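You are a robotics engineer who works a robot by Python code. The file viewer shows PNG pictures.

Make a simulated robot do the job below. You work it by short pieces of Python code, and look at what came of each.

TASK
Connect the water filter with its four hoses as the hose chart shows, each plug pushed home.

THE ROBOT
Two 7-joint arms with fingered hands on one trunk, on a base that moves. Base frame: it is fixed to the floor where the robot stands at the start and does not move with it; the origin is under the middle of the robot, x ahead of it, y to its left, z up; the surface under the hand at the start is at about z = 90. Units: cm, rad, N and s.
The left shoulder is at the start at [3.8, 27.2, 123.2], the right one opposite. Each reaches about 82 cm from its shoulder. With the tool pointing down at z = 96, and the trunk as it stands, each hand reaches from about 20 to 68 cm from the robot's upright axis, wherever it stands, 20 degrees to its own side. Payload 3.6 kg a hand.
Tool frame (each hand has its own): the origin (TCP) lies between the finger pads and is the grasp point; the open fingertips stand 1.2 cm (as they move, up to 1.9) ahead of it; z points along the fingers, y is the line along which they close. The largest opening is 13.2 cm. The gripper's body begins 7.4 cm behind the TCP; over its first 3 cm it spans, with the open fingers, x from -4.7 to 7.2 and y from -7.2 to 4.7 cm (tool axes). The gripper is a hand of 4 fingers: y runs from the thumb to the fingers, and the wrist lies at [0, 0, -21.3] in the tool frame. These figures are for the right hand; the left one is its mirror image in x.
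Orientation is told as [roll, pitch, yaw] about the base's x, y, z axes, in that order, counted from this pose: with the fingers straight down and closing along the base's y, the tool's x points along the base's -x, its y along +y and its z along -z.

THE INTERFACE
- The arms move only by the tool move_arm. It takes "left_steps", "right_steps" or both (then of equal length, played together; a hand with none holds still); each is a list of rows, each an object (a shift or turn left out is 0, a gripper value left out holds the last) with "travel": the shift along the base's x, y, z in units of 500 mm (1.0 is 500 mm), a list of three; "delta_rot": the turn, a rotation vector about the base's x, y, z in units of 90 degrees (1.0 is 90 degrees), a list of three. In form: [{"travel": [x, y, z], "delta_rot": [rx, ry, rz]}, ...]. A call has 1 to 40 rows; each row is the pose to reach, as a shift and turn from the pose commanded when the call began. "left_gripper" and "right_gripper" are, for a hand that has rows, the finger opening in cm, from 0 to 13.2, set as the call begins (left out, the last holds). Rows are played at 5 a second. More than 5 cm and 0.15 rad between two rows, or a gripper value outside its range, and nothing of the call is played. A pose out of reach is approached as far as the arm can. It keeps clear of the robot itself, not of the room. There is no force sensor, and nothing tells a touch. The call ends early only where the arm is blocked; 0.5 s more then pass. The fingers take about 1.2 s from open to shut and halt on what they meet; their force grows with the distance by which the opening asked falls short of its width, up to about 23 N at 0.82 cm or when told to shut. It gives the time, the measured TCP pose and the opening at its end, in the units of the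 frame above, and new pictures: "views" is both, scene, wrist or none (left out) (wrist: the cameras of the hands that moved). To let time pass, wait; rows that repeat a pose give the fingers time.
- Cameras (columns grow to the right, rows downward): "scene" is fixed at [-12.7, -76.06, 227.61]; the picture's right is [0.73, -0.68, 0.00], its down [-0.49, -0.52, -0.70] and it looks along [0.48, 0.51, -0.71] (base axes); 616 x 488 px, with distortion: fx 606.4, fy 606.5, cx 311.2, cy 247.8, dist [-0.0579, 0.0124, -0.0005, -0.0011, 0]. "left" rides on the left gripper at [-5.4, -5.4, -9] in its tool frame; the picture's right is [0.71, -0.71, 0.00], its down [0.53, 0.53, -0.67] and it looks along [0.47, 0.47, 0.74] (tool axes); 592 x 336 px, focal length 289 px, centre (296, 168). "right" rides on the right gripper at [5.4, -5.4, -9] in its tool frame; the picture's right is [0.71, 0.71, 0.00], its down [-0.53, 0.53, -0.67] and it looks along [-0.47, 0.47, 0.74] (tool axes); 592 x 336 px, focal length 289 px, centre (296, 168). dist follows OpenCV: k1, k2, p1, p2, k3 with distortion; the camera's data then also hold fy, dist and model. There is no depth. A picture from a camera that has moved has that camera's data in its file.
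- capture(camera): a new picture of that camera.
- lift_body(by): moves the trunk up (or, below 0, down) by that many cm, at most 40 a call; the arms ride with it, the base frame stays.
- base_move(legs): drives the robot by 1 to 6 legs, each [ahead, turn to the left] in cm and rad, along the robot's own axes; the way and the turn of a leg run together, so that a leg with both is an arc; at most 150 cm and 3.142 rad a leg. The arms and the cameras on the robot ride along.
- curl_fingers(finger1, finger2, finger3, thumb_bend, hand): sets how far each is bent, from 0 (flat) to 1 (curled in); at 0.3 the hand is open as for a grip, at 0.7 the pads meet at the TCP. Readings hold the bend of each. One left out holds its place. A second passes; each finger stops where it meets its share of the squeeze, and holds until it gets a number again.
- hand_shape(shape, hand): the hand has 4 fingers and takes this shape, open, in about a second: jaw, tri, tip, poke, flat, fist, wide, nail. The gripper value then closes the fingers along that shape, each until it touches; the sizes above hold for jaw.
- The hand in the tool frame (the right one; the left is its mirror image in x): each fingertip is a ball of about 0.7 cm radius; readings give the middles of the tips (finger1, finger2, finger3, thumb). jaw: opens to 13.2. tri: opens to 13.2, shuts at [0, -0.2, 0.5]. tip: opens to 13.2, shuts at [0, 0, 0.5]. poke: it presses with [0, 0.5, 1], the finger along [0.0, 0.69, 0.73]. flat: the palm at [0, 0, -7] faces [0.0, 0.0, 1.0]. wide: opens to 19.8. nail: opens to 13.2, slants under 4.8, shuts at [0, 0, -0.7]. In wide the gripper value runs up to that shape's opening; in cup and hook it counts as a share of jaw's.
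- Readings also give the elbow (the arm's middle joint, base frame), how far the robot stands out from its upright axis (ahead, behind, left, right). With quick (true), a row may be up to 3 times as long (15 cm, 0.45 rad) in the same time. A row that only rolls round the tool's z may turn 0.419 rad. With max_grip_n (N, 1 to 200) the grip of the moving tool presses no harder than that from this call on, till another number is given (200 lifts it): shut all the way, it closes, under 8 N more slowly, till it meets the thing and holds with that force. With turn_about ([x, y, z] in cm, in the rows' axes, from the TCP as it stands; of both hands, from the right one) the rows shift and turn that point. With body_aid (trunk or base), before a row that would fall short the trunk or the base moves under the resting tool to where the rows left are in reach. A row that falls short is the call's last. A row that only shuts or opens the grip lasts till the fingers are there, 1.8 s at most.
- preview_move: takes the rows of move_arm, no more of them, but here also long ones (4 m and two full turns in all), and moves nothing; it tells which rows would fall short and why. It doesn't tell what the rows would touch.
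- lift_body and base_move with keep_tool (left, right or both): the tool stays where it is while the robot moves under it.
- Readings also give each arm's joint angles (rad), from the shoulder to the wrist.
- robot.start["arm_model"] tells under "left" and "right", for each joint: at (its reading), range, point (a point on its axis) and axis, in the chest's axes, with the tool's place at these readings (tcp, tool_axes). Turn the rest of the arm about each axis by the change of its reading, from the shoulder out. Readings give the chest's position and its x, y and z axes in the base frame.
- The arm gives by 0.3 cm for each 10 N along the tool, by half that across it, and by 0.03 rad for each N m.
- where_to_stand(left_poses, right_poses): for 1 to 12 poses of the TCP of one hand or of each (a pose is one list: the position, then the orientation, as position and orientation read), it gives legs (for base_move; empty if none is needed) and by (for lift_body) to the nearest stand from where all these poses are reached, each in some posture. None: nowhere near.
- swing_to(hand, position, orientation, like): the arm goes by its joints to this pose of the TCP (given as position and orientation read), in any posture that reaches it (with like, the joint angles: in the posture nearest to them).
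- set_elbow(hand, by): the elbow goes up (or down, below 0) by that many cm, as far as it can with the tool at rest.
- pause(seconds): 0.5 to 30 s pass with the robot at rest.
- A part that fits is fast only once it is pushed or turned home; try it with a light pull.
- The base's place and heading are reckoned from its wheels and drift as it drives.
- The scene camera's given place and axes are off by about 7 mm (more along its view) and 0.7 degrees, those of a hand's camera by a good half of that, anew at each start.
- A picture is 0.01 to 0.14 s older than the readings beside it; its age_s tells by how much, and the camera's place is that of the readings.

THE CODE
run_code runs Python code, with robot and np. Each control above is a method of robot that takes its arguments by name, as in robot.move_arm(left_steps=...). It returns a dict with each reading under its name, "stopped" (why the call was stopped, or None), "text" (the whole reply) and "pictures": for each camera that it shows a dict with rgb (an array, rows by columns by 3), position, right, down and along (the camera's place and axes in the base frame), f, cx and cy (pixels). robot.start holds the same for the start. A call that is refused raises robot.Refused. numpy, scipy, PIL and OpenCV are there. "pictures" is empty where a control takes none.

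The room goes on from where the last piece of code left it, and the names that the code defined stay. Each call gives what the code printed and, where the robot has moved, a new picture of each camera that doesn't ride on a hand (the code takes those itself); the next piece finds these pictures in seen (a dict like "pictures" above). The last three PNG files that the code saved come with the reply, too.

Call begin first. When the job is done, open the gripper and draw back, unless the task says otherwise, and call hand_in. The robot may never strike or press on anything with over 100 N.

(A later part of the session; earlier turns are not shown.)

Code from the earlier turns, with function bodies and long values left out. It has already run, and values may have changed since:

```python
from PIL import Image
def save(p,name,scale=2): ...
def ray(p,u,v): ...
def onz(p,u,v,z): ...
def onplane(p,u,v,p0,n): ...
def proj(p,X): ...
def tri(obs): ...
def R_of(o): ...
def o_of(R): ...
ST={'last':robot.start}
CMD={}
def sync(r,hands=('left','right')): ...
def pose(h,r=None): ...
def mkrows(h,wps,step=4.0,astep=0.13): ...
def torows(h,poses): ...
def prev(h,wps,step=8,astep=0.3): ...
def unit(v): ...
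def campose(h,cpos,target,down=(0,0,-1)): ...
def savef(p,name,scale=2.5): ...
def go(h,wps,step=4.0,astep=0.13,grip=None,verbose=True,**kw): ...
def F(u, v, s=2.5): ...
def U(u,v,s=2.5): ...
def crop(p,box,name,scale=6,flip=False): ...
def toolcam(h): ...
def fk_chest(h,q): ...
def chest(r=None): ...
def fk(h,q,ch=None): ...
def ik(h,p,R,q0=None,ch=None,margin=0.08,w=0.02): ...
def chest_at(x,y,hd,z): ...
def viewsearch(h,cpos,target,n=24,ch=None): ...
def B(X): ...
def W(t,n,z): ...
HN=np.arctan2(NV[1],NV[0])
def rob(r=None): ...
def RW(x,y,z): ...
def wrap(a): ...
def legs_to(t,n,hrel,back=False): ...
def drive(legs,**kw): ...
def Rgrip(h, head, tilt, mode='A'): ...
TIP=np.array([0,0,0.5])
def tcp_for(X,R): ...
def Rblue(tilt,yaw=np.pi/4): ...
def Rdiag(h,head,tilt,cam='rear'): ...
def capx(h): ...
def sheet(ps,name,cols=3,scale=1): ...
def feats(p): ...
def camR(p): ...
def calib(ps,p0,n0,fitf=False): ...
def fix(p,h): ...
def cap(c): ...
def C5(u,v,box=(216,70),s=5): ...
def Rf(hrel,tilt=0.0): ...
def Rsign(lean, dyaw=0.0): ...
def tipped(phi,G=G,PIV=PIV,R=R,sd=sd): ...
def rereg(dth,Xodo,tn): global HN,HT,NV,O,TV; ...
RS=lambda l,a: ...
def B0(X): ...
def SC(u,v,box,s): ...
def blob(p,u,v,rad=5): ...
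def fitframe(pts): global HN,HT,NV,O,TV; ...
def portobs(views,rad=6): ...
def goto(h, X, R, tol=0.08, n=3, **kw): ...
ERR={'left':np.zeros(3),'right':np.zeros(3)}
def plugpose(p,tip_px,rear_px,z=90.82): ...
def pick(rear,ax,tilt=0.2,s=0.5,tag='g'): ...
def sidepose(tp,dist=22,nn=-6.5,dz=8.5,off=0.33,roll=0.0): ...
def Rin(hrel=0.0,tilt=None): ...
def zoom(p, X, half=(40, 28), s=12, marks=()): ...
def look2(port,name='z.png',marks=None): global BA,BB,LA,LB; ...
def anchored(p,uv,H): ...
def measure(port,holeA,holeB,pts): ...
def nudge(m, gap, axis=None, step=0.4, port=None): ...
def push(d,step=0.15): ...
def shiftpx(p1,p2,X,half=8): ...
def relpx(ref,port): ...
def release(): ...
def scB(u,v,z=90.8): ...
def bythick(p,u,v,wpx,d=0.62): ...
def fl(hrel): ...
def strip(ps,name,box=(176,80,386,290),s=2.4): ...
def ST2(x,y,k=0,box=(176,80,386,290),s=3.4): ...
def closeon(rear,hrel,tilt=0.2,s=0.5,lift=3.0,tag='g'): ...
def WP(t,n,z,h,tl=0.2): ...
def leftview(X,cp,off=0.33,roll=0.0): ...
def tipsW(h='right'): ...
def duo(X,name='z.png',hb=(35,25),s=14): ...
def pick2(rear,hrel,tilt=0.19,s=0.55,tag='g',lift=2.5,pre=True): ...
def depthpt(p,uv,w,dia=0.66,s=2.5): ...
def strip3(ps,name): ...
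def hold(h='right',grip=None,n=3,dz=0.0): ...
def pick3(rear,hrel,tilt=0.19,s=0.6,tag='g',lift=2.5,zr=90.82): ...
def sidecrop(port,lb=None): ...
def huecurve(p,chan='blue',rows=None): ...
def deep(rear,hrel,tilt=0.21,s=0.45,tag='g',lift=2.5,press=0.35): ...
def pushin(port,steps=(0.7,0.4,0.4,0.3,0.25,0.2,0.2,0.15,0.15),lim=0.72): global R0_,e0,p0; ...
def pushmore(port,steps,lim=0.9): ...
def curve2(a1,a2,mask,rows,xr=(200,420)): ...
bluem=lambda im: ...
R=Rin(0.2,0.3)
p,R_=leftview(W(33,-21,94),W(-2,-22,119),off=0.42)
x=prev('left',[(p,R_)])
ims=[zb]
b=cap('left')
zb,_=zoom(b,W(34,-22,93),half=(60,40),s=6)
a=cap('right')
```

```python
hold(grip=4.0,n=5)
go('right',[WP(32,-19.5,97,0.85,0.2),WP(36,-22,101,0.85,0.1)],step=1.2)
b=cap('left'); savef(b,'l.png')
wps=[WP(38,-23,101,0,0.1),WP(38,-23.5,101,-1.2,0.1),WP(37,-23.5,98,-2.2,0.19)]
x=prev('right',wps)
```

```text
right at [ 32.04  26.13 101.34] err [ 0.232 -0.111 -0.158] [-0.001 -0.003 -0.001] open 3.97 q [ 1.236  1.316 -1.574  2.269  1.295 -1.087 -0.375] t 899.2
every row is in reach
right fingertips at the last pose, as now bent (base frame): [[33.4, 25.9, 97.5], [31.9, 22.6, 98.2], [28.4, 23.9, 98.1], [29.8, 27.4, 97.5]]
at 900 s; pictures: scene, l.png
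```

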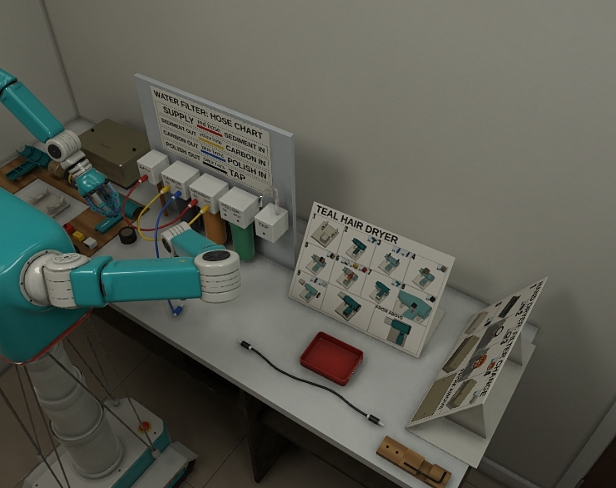

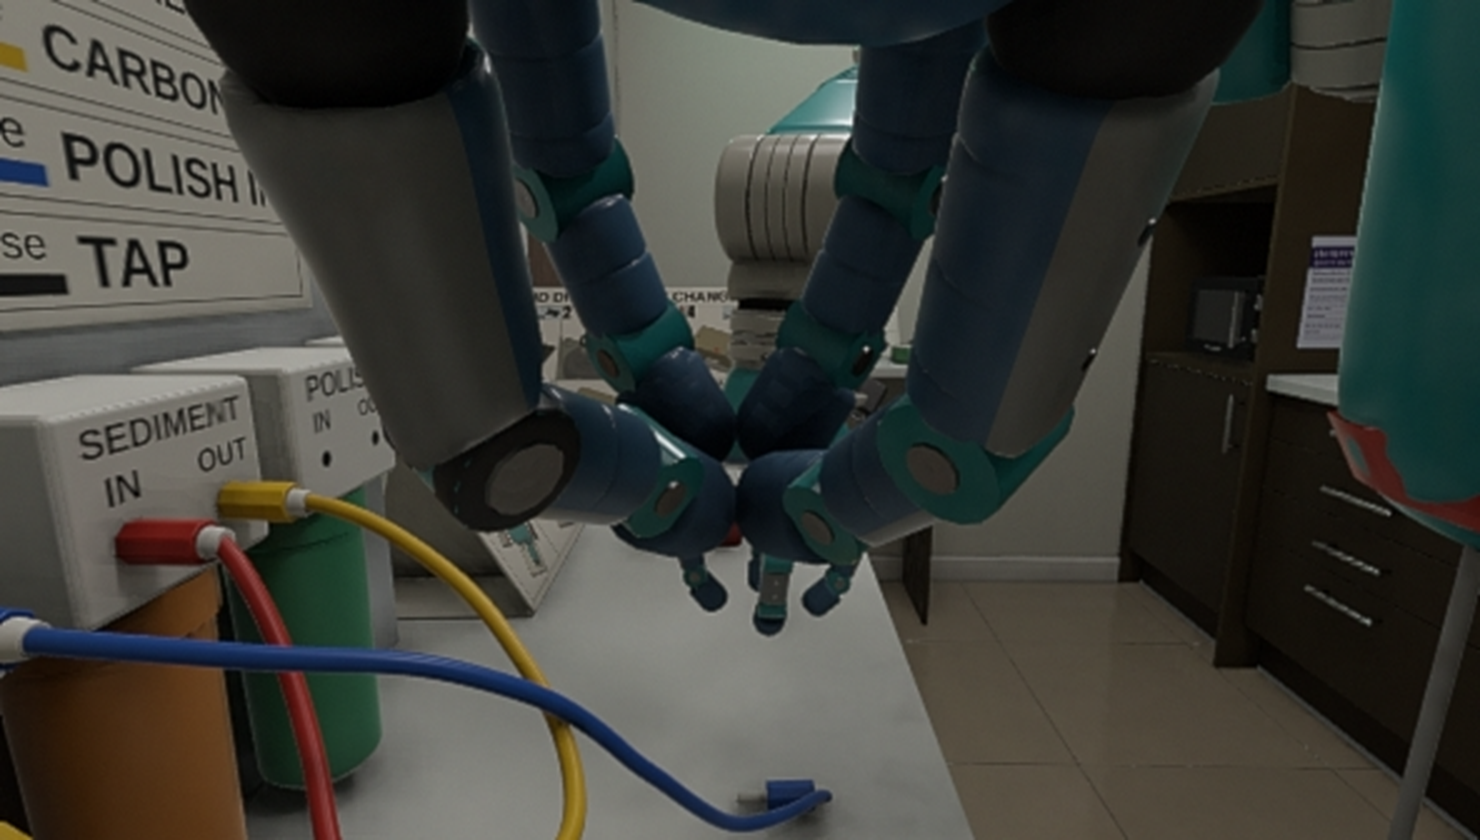

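```python
print(scB(174,316),scB(181,308))
go('right',[WP(33,-24,100,0.3,0.1),WP(31.5,-23,97,0,0.1)],step=2.0,grip=5)
a=cap('right'); savef(a,'r.png')
```

```text
[ 31.893 -26.663  90.8  ] [ 31.563 -23.346  90.8  ]
right at [30.14 30.44 97.45] err [ 0.383  0.026 -0.048] [0.002 0.002 0.001] open 4.89 q [ 1.107  1.08  -1.517  2.255  1.072 -1.257  0.702] t 901.8
at 902 s; pictures: scene, r.png
```

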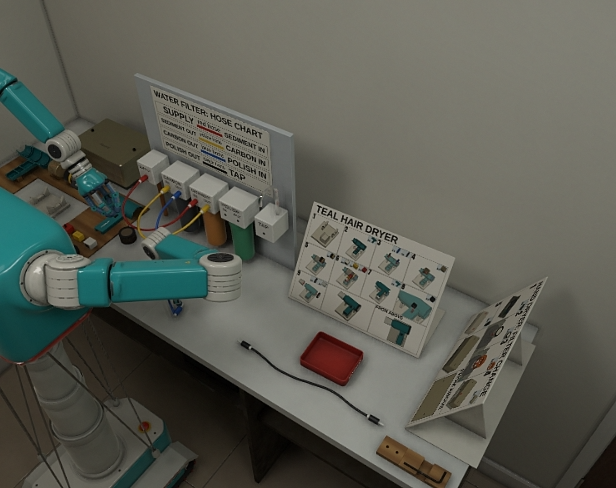

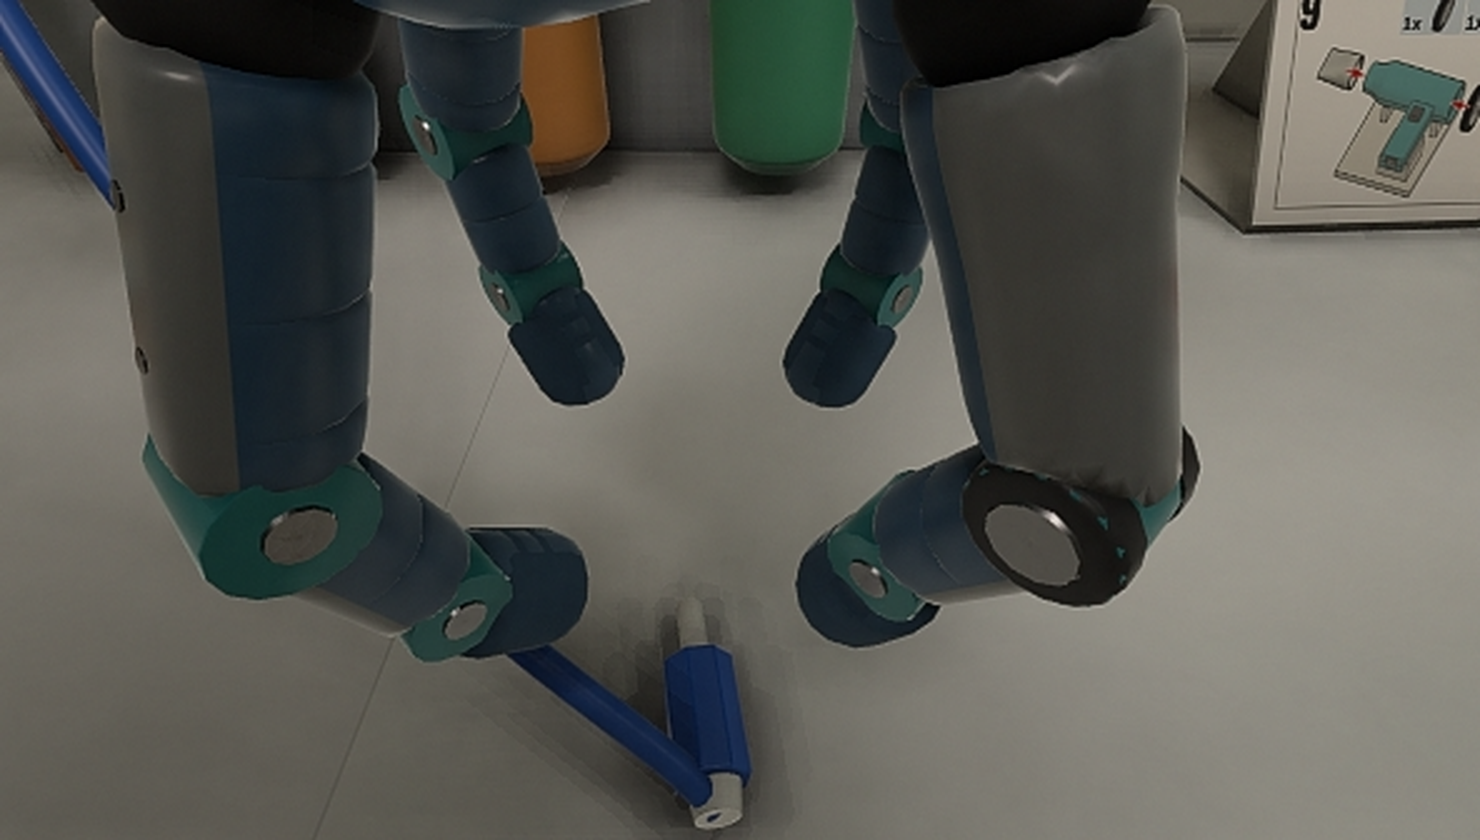

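```python
rear,ax=plugpose(a,F(690,606),F(719,816))
h1=onz(a,*F(560,672),91.8); d=unit((rear-h1)*[1,1,0]); hh=wrap(np.arctan2(d[1],d[0])-HN); print('hose hrel',hh)
h0=wrap(np.arctan2(ax[1],ax[0])-HN); f_,l_=fl(h0); X=rear+f_*5.2
def fork(h,z=91.05,rad=5.2):
    f_,l_=fl(h); X=rear+f_*rad; R=Rin(h,0.08); return (tcp_for([X[0],X[1],z],R)+ERR['right'],R)
x=prev('right',[fork(h0,93),fork(h0)]+[fork(h) for h in np.linspace(h0,-2.25,9)[1:]])
goto('right',[X[0],X[1],93],Rin(h0,0.08),step=1.2,grip=2.2,n=2)
goto('right',[X[0],X[1],91.1],Rin(h0,0.08),step=0.5,n=1)
a=cap('right'); savef(a,'r.png')
```

```text
plug rear [ 31.71  -26.197  90.82 ] len 4.56 hrel 0.169
hose hrel -2.1984158044254696
every row is in reach
right fingertips at the last pose, as now bent (base frame): [[27.5, 25.9, 90.9], [25.6, 21.9, 91.3], [21.6, 23.8, 91.2], [23.5, 27.8, 90.9]]
right tips at [ 30.838 -21.051  93.061] err [0.021 0.003 0.062] ang [-0.001  0.003 -0.   ] open 2.22 q [ 1.11  1.   -1.59  2.11  1.06 -1.16  0.49] t 903.6
right tips at [ 30.785 -21.1    91.111] err [-0.039  0.043  0.012] ang [-0.001  0.003 -0.   ] open 2.22 q [ 1.07  0.98 -1.61  2.07  1.02 -1.14  0.49] t 905.1
at 905 s; pictures: scene, r.png
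```

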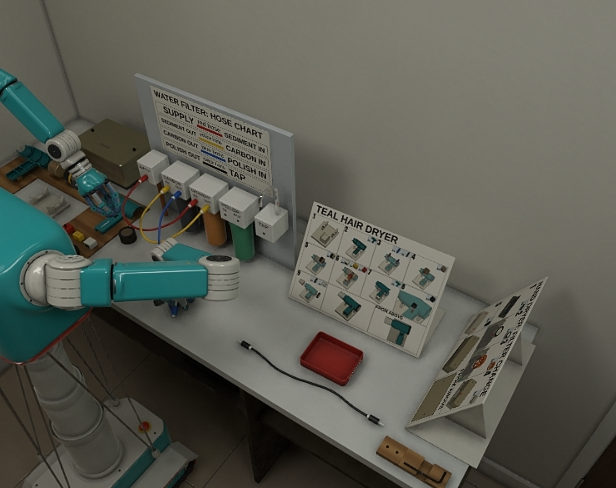

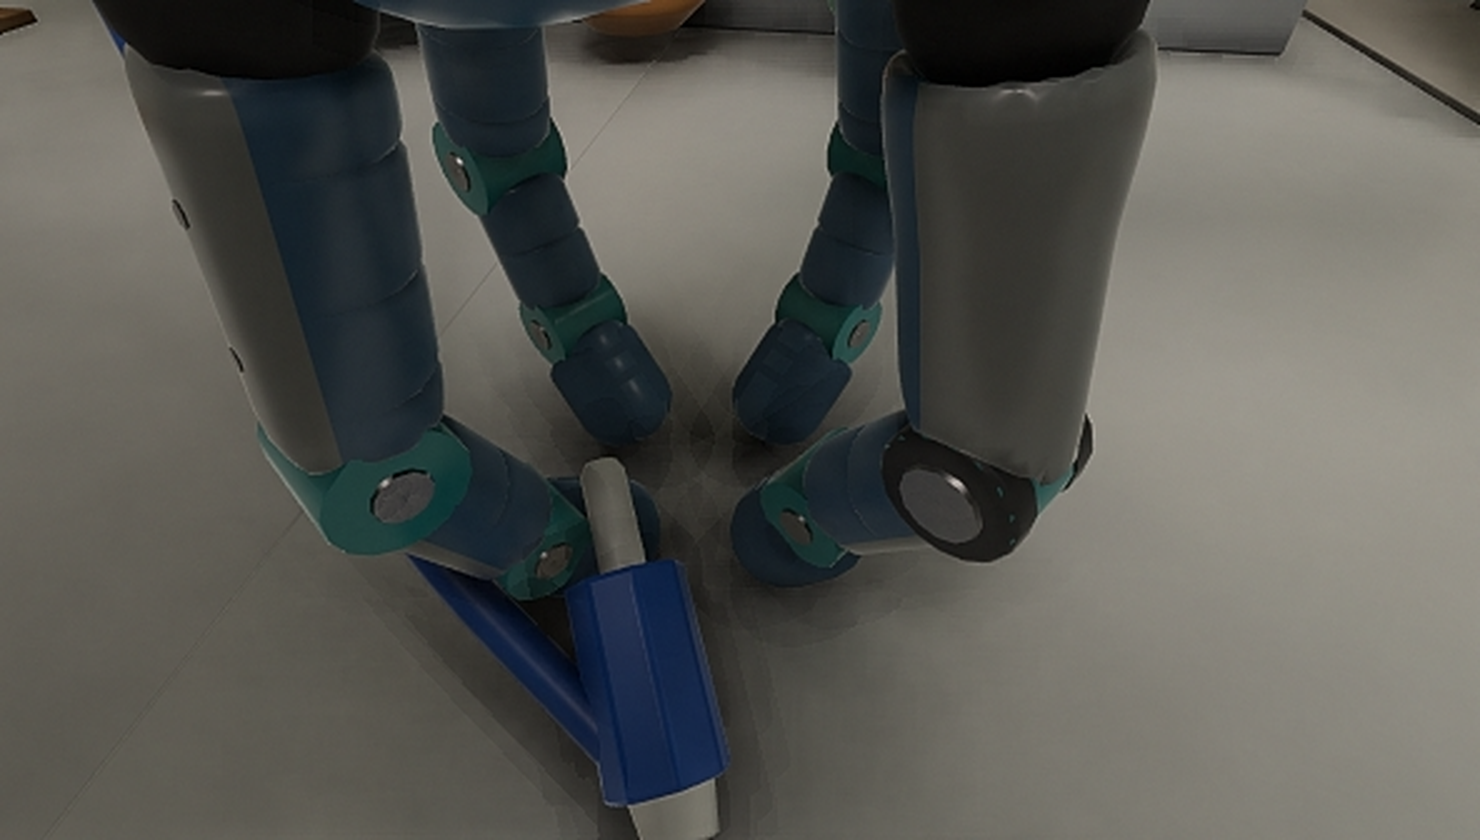

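```python
p,R=CMD['right']; f_,l_=fl(h0)
go('right',[(p+f_*0.8-l_*0.3+[0,0,0.5],R),(p+f_*1.2-l_*0.3+[0,0,2.5],R)],step=0.25)
a=cap('right'); savef(a,'r.png')
```

```text
right at [32.58 31.71 94.07] err [ 0.161 -0.007 -0.167] [-0.002  0.002 -0.   ] open 2.22 q [ 1.121  1.    -1.574  2.077  1.098 -1.162  0.456] t 908.0
at 908 s; pictures: scene, r.png
```

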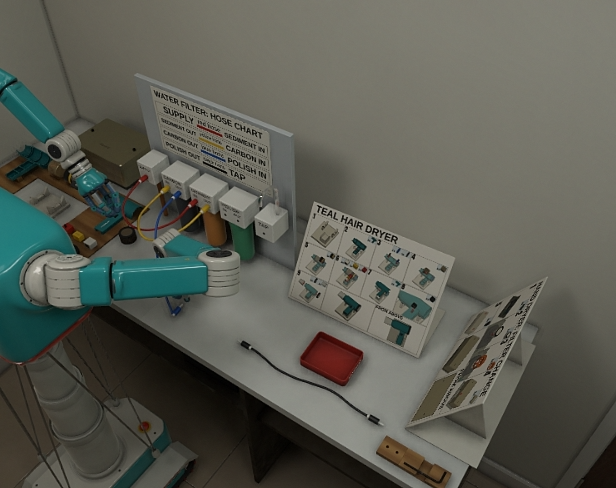

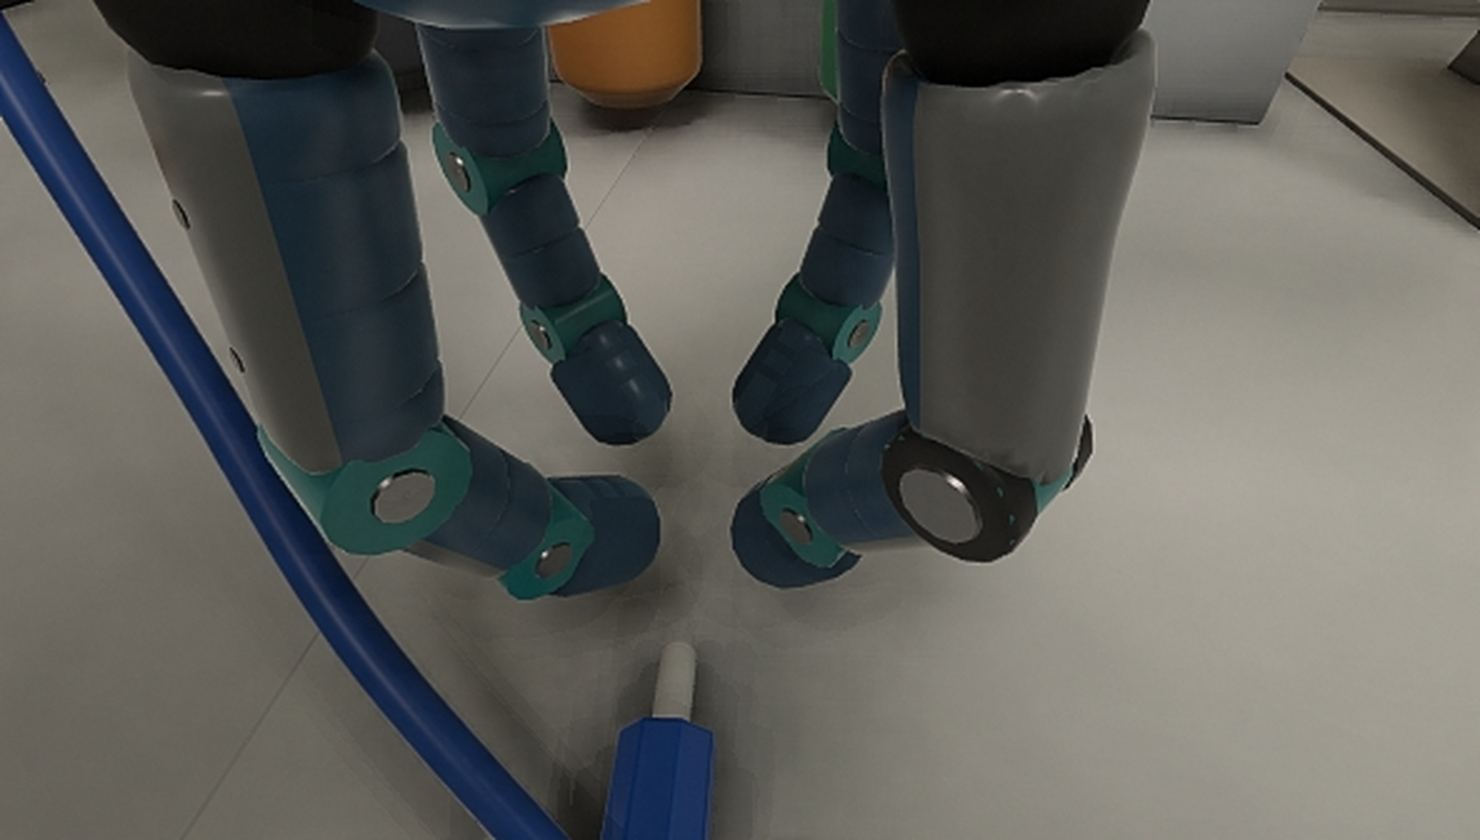

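```python
tp=onz(a,*F(679,652),90.82); bf=onz(a,*F(657,838),90.82); ax=unit(tp-bf); rear=tp-ax*4.55; h0=wrap(np.arctan2(ax[1],ax[0])-HN); print(B(tp),B(rear),h0)
def fork(h,z=91.05,rad=4.0,dh=0.3):
    # rear fingertips' midpoint on the stem, rad from the collar's end
    f_,l_=fl(h); f2,_=fl(h+dh); X=rear+f_*rad+f2*1.27; R=Rin(h+dh,0.08); return (tcp_for([X[0],X[1],z],R)+ERR['right'],R)
go('right',[fork(h0,93,6.0),fork(h0,91.1,6.0)],step=0.6,astep=0.08)
go('right',[fork(h0,91.1,4.1)],step=0.3)
a=cap('right'); savef(a,'r.png')
```

```text
[ 30.946 -21.884  90.82 ] [ 31.495 -26.4    90.82 ] 0.12111412149738454
right at [33.05 32.61 91.56] err [ 0.248  0.113 -0.177] [-0.001  0.006  0.003] open 2.22 q [ 1.107  0.953 -1.618  2.002  1.082 -1.091  0.188] t 910.1
right at [31.25 31.75 91.54] err [ 0.228 -0.083 -0.197] [-0.001  0.002  0.004] open 2.22 q [ 1.087  0.977 -1.625  2.068  1.035 -1.105  0.236] t 911.8
at 912 s; pictures: scene, r.png
```

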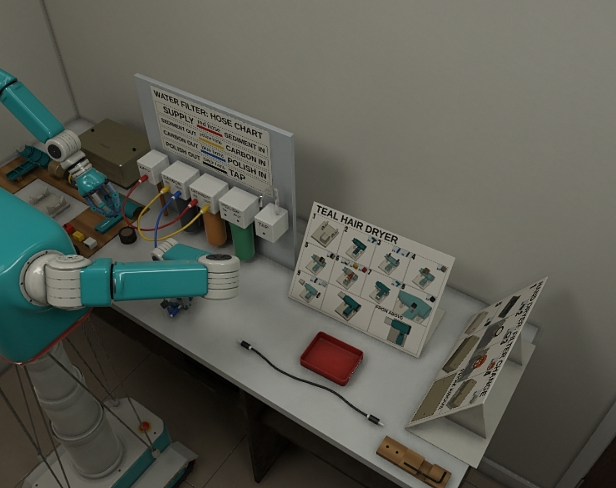

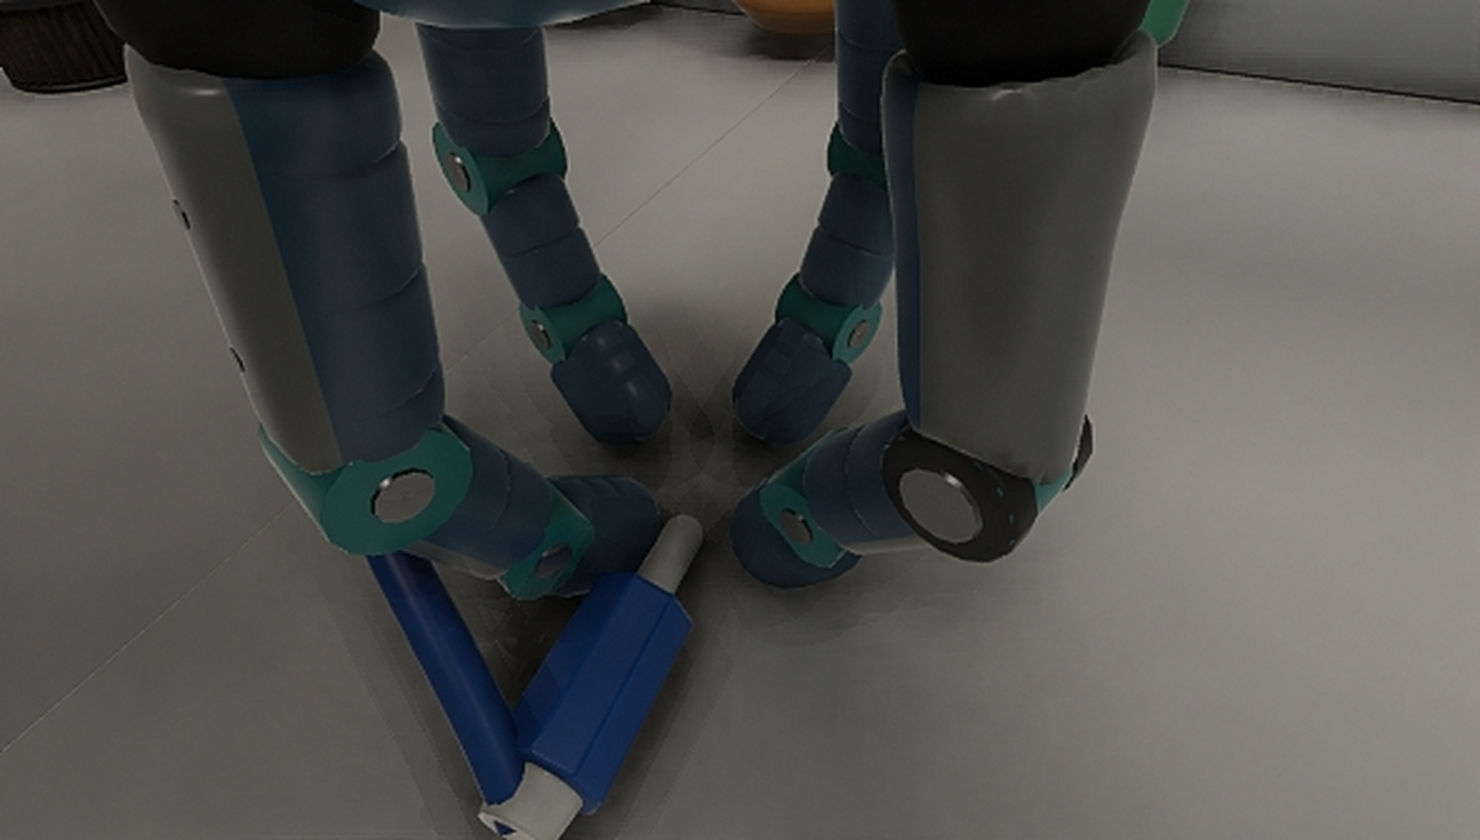

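```python
rear,ax=plugpose(a,F(686,526),F(499,824)); h0=wrap(np.arctan2(ax[1],ax[0])-HN)
go('right',[fork(h0-0.15,91.1,3.9,0.3),fork(h0-0.4,91.1,3.75,0.15),fork(h0-0.7,91.1,3.7,0.0),fork(h0-1.0,91.1,3.7,0.0)],step=0.4,astep=0.07)
a=cap('right'); savef(a,'r.png')
```

```text
plug rear [ 30.868 -27.177  90.82 ] len 4.59 hrel 0.007
right at [29.12 26.71 91.61] err [ 0.229  0.018 -0.127] [-0.005  0.004  0.002] open 2.22 q [ 0.853  1.061 -1.407  2.164  0.963 -1.333  1.564] t 916.6
at 917 s; pictures: scene, r.png
```

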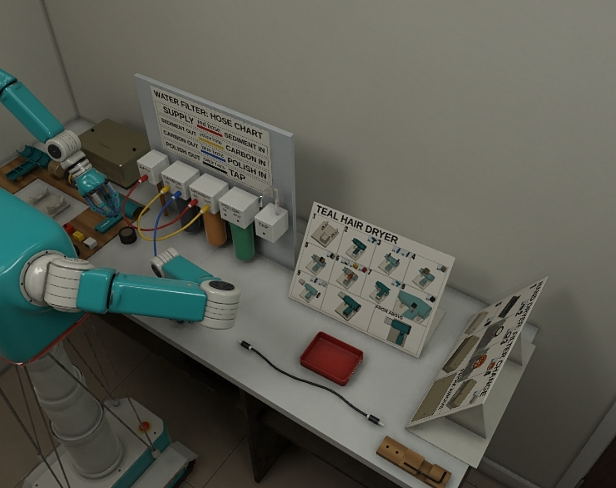

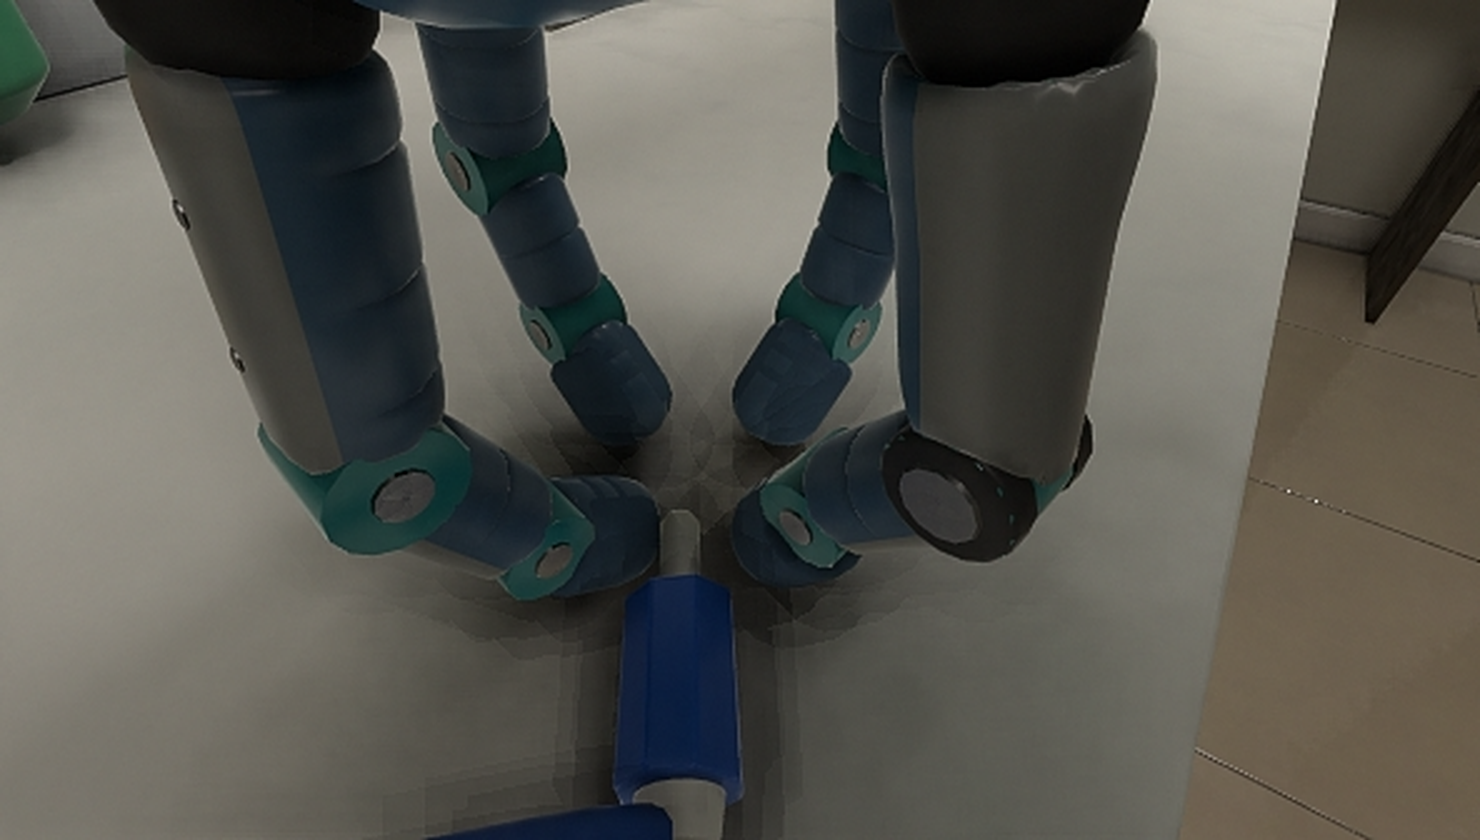

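```python
tp=onz(a,*F(680,520),90.82); bf=onz(a,*F(680,806),90.82); ax=unit(tp-bf); rear=tp-ax*4.55; h0=wrap(np.arctan2(ax[1],ax[0])-HN); print(B(tp),B(rear),h0)
Xm=pose('right')[0]+pose('right')[1]@TIP; print('mid from collar',(Xm-rear)@ax, tipsW())
wps=[fork(h,91.1,3.75,0.0) for h in (h0-0.1,h0-0.4,h0-0.7,h0-1.0,-2.25)]
x=prev('right',wps)
go('right',wps,step=0.4,astep=0.07)
a=cap('right'); savef(a,'r.png')
```

```text
[ 33.983 -24.786  90.82 ] [ 30.334 -27.505  90.82 ] -0.9304467975463835
mid from collar 5.5162026193845275 [[ 33.341 -24.142  91.02 ]
 [ 35.362 -22.799  91.194]
 [ 36.708 -24.885  91.169]
 [ 34.701 -26.279  90.933]]
every row is in reach
right fingertips at the last pose, as now bent (base frame): [[24.6, 26.5, 91.0], [23.6, 24.3, 91.2], [21.3, 25.4, 91.2], [22.4, 27.6, 90.9]]
right at [22.97 25.94 91.64] err [ 0.243 -0.077 -0.097] [0.001 0.003 0.009] open 2.22 q [ 0.609  1.03  -1.211  2.285  0.929 -1.515  2.806] t 921.4
at 921 s; pictures: scene, r.png
```

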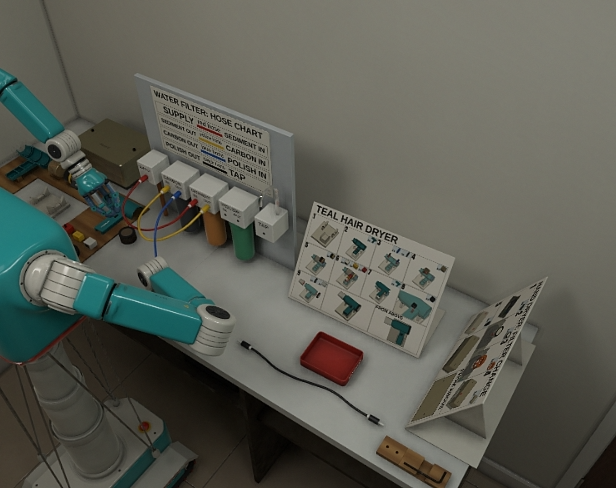

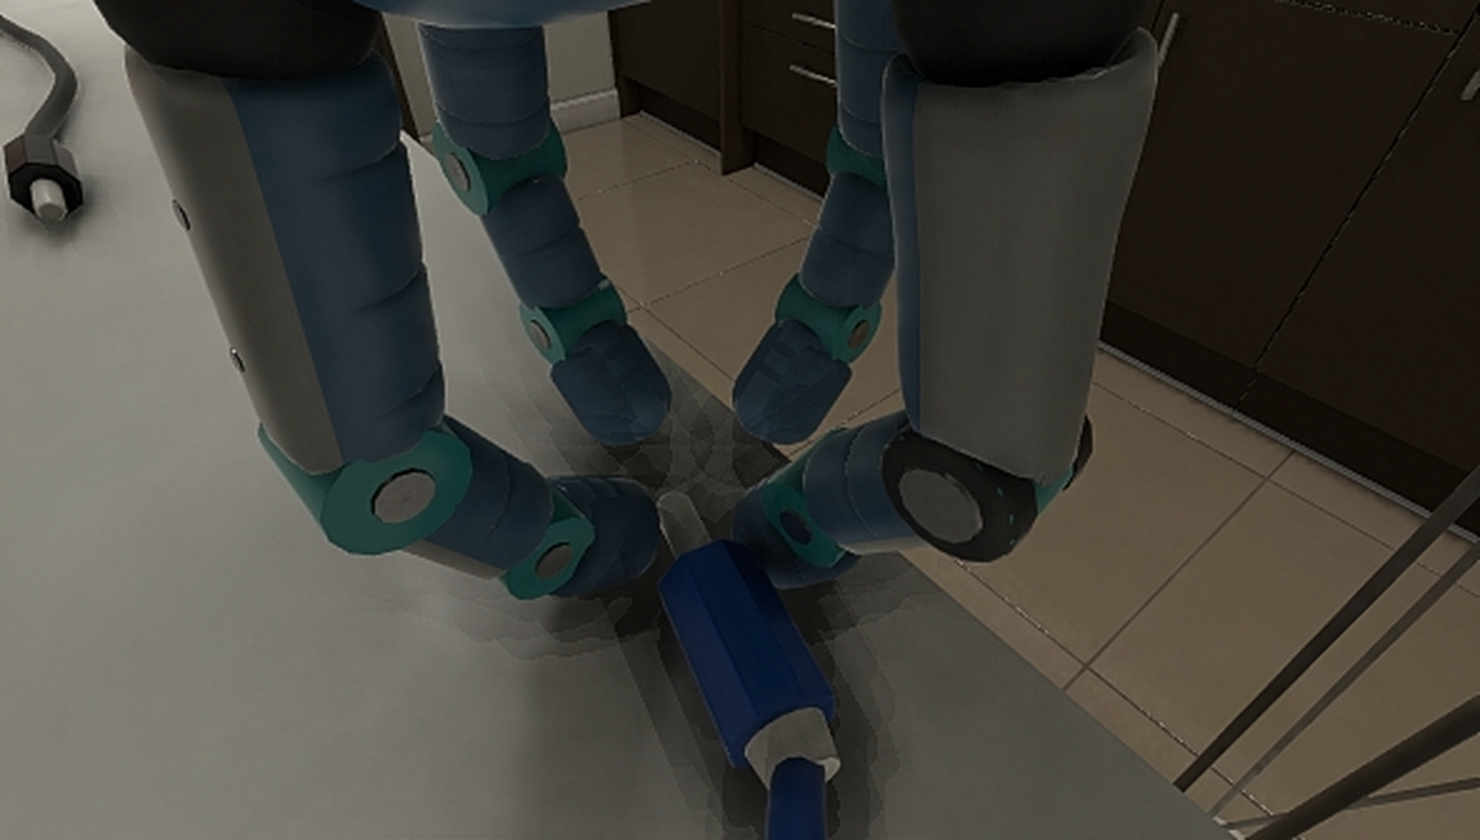

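```python
rear,ax=plugpose(a,F(674,503),F(802,772)); h0=wrap(np.arctan2(ax[1],ax[0])-HN)
f_,l_=fl(h0)
def at(X,z,h,tl): 
    R=Rin(h,tl); return (tcp_for([X[0],X[1],z],R)+ERR['right'],R)
hold(grip=3.8,n=3,dz=0.2)
go('right',[at(rear+f_*4.6,91.5,h0-0.15,0.12),at(rear+f_*0.5,91.6,h0-0.15,0.2)],step=0.4,astep=0.06)
a=cap('right'); savef(a,'r.png')
```

```text
plug rear [ 29.423 -28.556  90.82 ] len 4.46 hrel -1.836
right at [23.87 30.55 92.09] err [ 0.241 -0.205 -0.139] [ 0.002 -0.     0.003] open 3.72 q [ 0.759  0.801 -1.281  2.159  0.986 -1.703  2.662] t 925.7
at 926 s; pictures: scene, r.png
```

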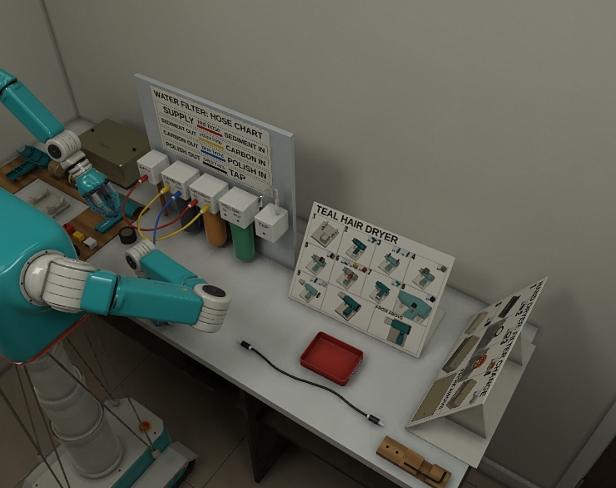

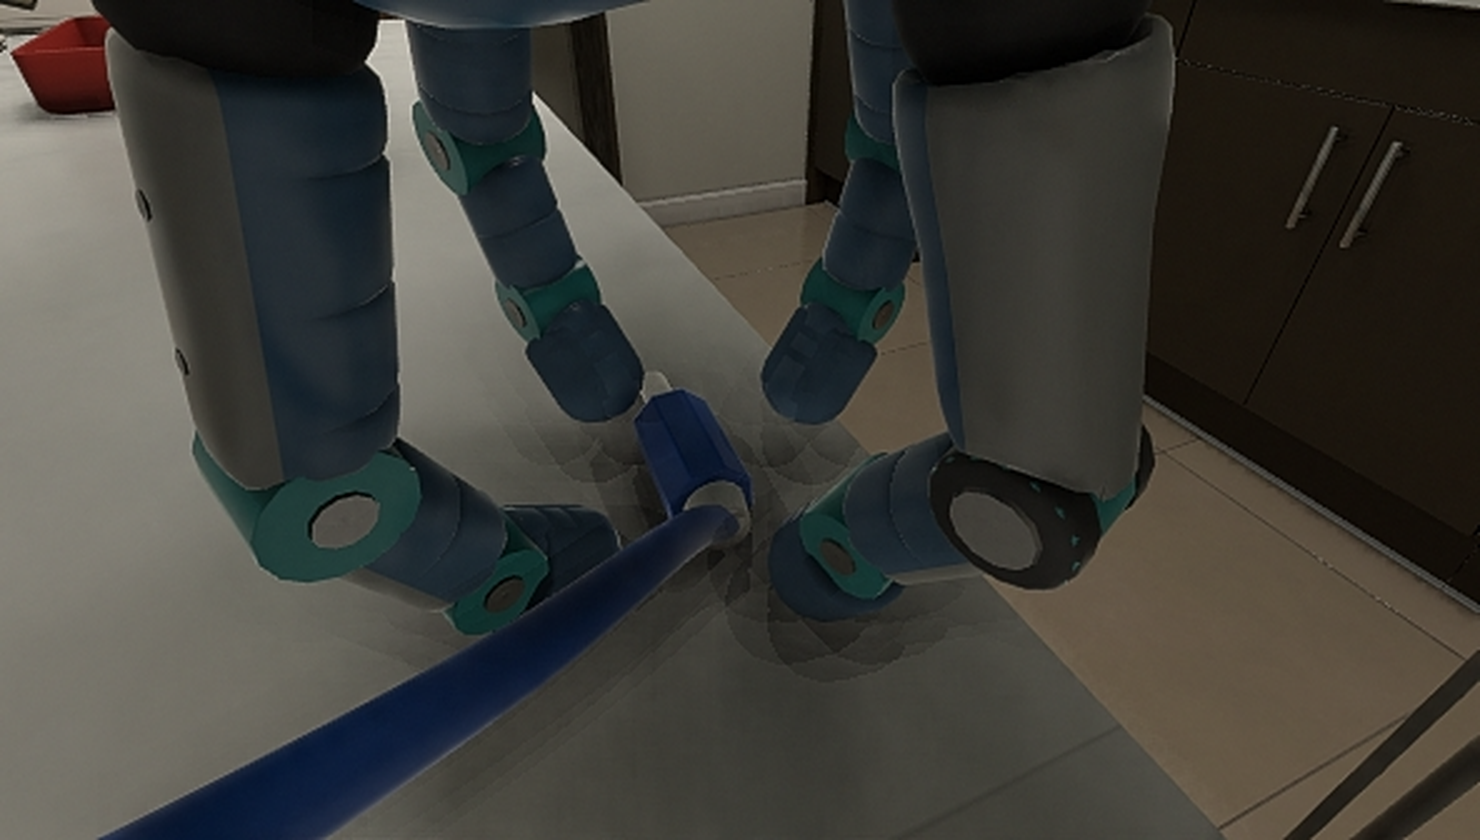

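```python
rear,ax=plugpose(a,F(655,383),F(722,520)); h0=wrap(np.arctan2(ax[1],ax[0])-HN); f_,l_=fl(h0)
go('right',[at(rear+f_*1.2,91.5,h0-0.2,0.12),at(rear+f_*1.9,91.25,h0-0.1,0.05)],step=0.3,astep=0.06)
goto('right',[*(rear+f_*1.9)[:2],91.05],Rin(h0-0.1,0.05),step=0.2,n=1)
a=cap('right'); savef(a,'r.png')
```

```text
plug rear [ 29.022 -28.721  90.82 ] len 4.3 hrel -1.634
right at [23.94 29.73 91.82] err [ 0.243  0.069 -0.068] [-0.002  0.002  0.001] open 3.72 q [ 0.737  0.942 -1.309  2.248  0.923 -1.501  2.398] t 927.1
right tips at [ 30.925 -28.771  90.911] err [ 0.072  0.012 -0.139] ang [-0.003  0.003 -0.001] open 3.72 q [ 0.73  0.94 -1.31  2.24  0.92 -1.5   2.4 ] t 928.3
at 928 s; pictures: scene, r.png
```

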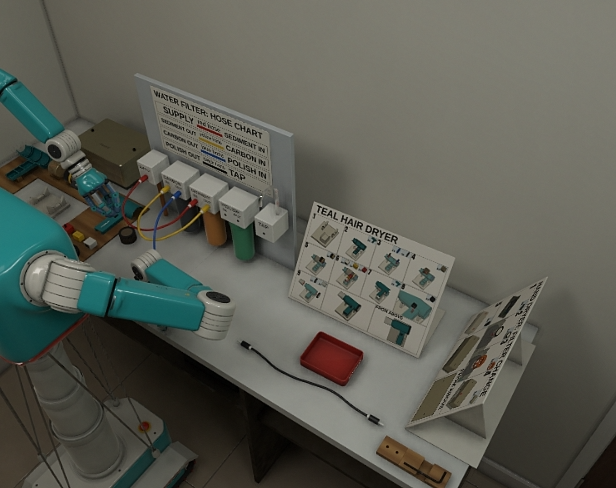

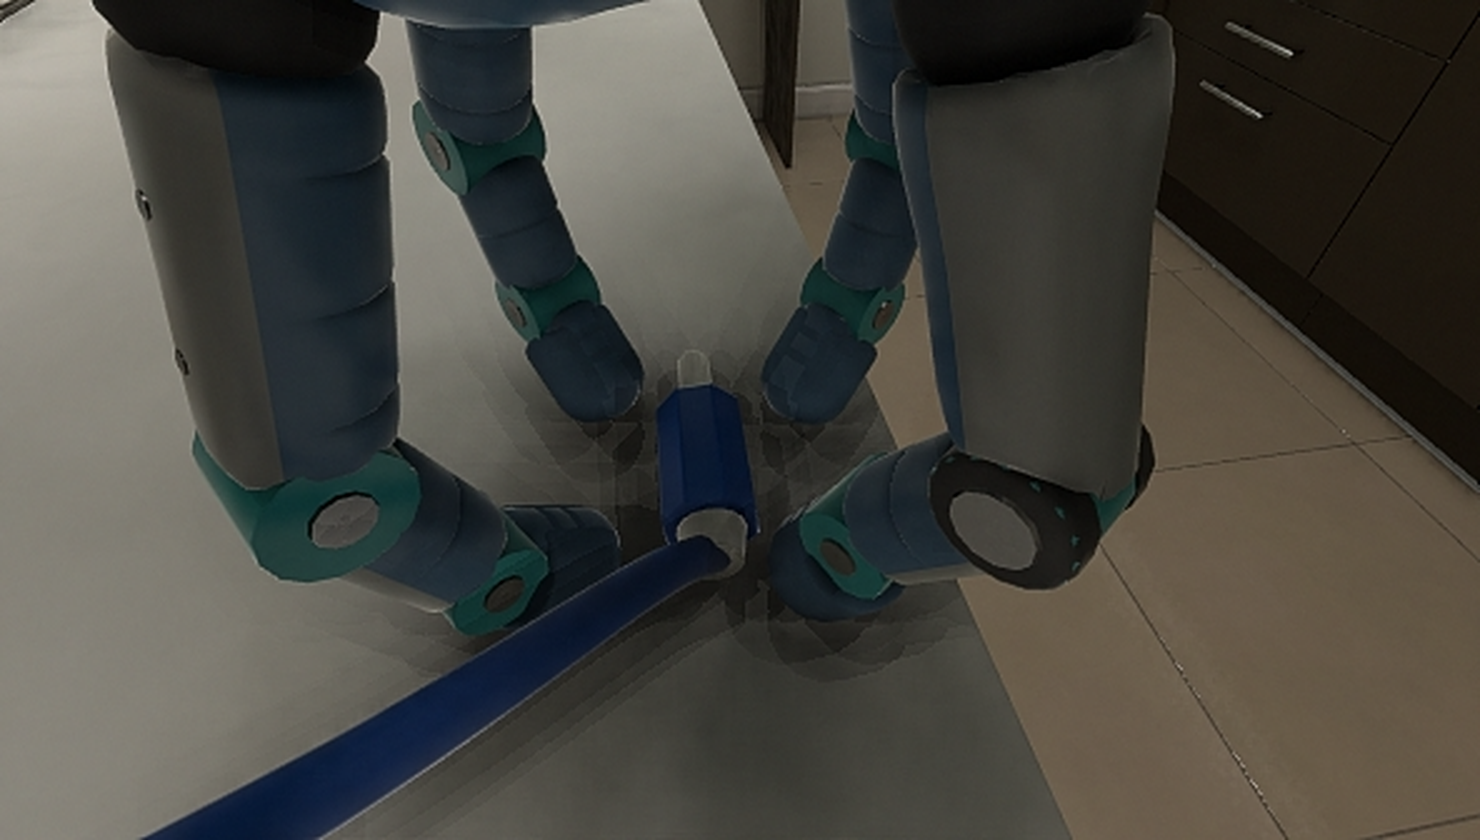

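```python
rear,ax=plugpose(a,F(693,362),F(715,553)); h0=wrap(np.arctan2(ax[1],ax[0])-HN); f_,l_=fl(h0)
Xm=pose('right')[0]+pose('right')[1]@TIP; print('s',(Xm-rear)@ax)
p,R=CMD['right']; ds=1.7-(Xm-rear)@ax
go('right',[(p+ax*ds+[0,0,0.08],R)],step=0.15,verbose=False); a=cap('right')
hold(grip=0,n=6); print(ST['last']['right_fingertips']); b=cap('right')
p,R=CMD['right']; go('right',[(p+[0,0,1],R)],step=0.4); c=cap('right')
strip3([a,b,c],'g.png'); savef(c,'r.png')
```

```text
plug rear [ 29.045 -28.68   90.82 ] len 4.43 hrel -1.616
s 1.8828938930640595
[[1.17, -0.04, 0.33], [0.02, 1.57, 0.42], [-1.63, 0.05, 0.54], [0.01, -1.21, 0.37]]
right at [24.11 29.75 92.65] err [ 0.379 -0.149 -0.068] [-0.003  0.003 -0.001] open 1.93 q [ 0.749  0.944 -1.295  2.265  0.944 -1.518  2.405] t 931.8
at 932 s; pictures: scene, g.png, r.png
```

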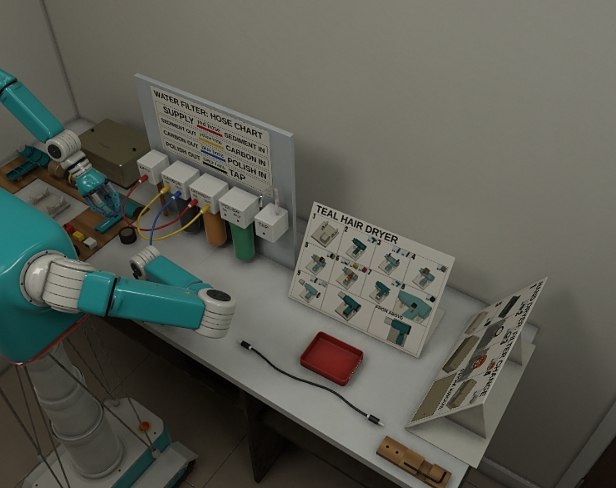

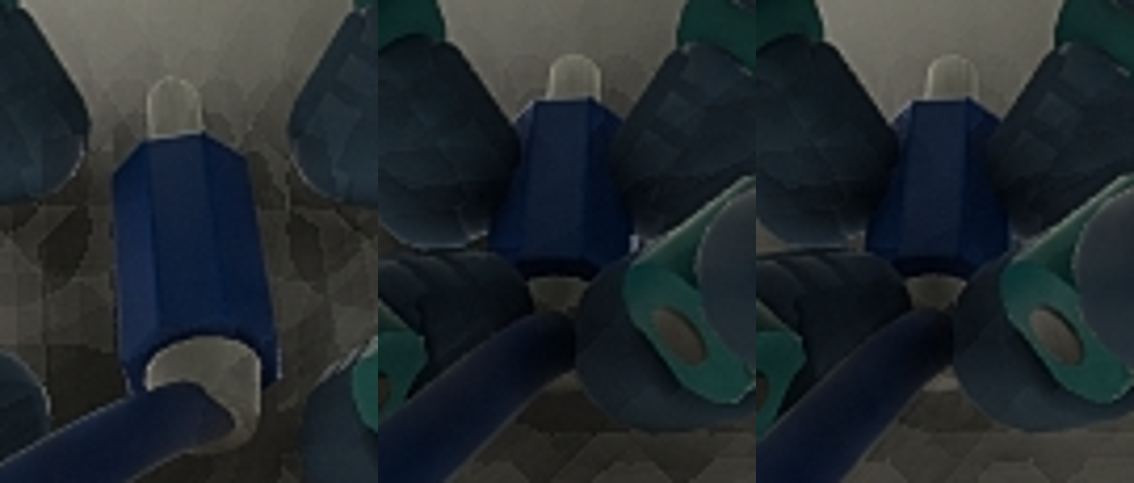

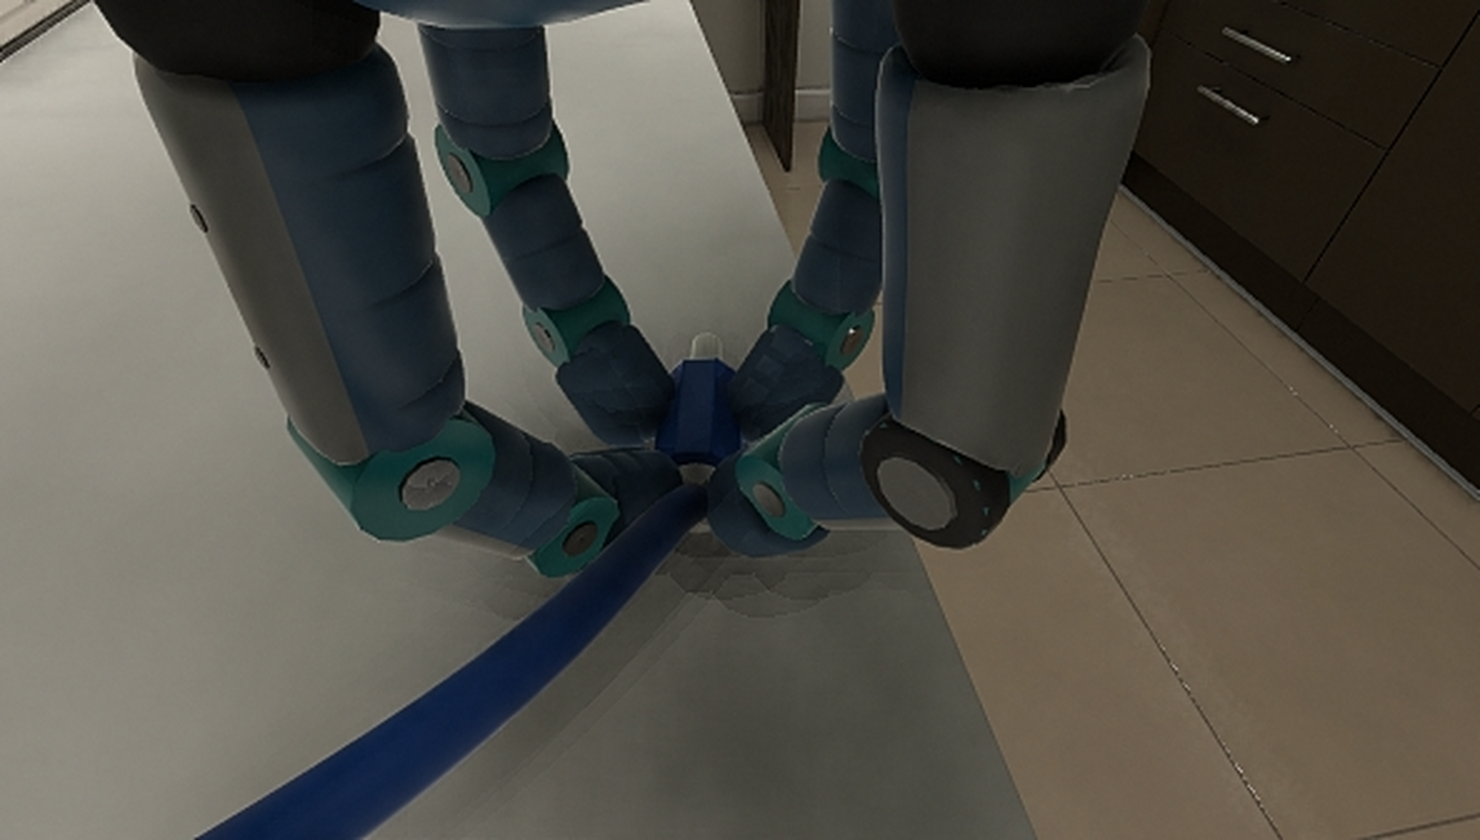

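```python
wps=[at(W(33,-27.3,0),92.0,-2.05,0.05),at(W(35.2,-25.3,0),91.8,-2.35,0.05)]
x=prev('right',wps)
go('right',wps,step=0.5,astep=0.05); a=cap('right')
goto('right',W(35.2,-25.3,91.05),Rin(-2.35,0.05),step=0.3,n=0)
hold(grip=3.0,n=4); b=cap('right')
savef(a,'r1.png'); savef(b,'r.png')
```

```text
every row is in reach
right fingertips at the last pose, as now bent (base frame): [[29.7, 26.6, 91.9], [28.9, 24.8, 91.9], [26.9, 26.0, 91.8], [28.2, 27.5, 91.9]]
right at [28.58 26.32 92.23] err [ 0.354 -0.062 -0.158] [0.001 0.003 0.004] open 1.96 q [ 0.654  1.033 -1.136  2.143  1.023 -1.464  2.765] t 934.8
right tips at [ 35.116 -25.145  91.121] err [0.132 0.119 0.071] ang [-0.001  0.001  0.006] open 1.96 q [ 0.65  1.02 -1.14  2.13  1.01 -1.46  2.76] t 935.6
at 937 s; pictures: scene, r1.png, r.png
```

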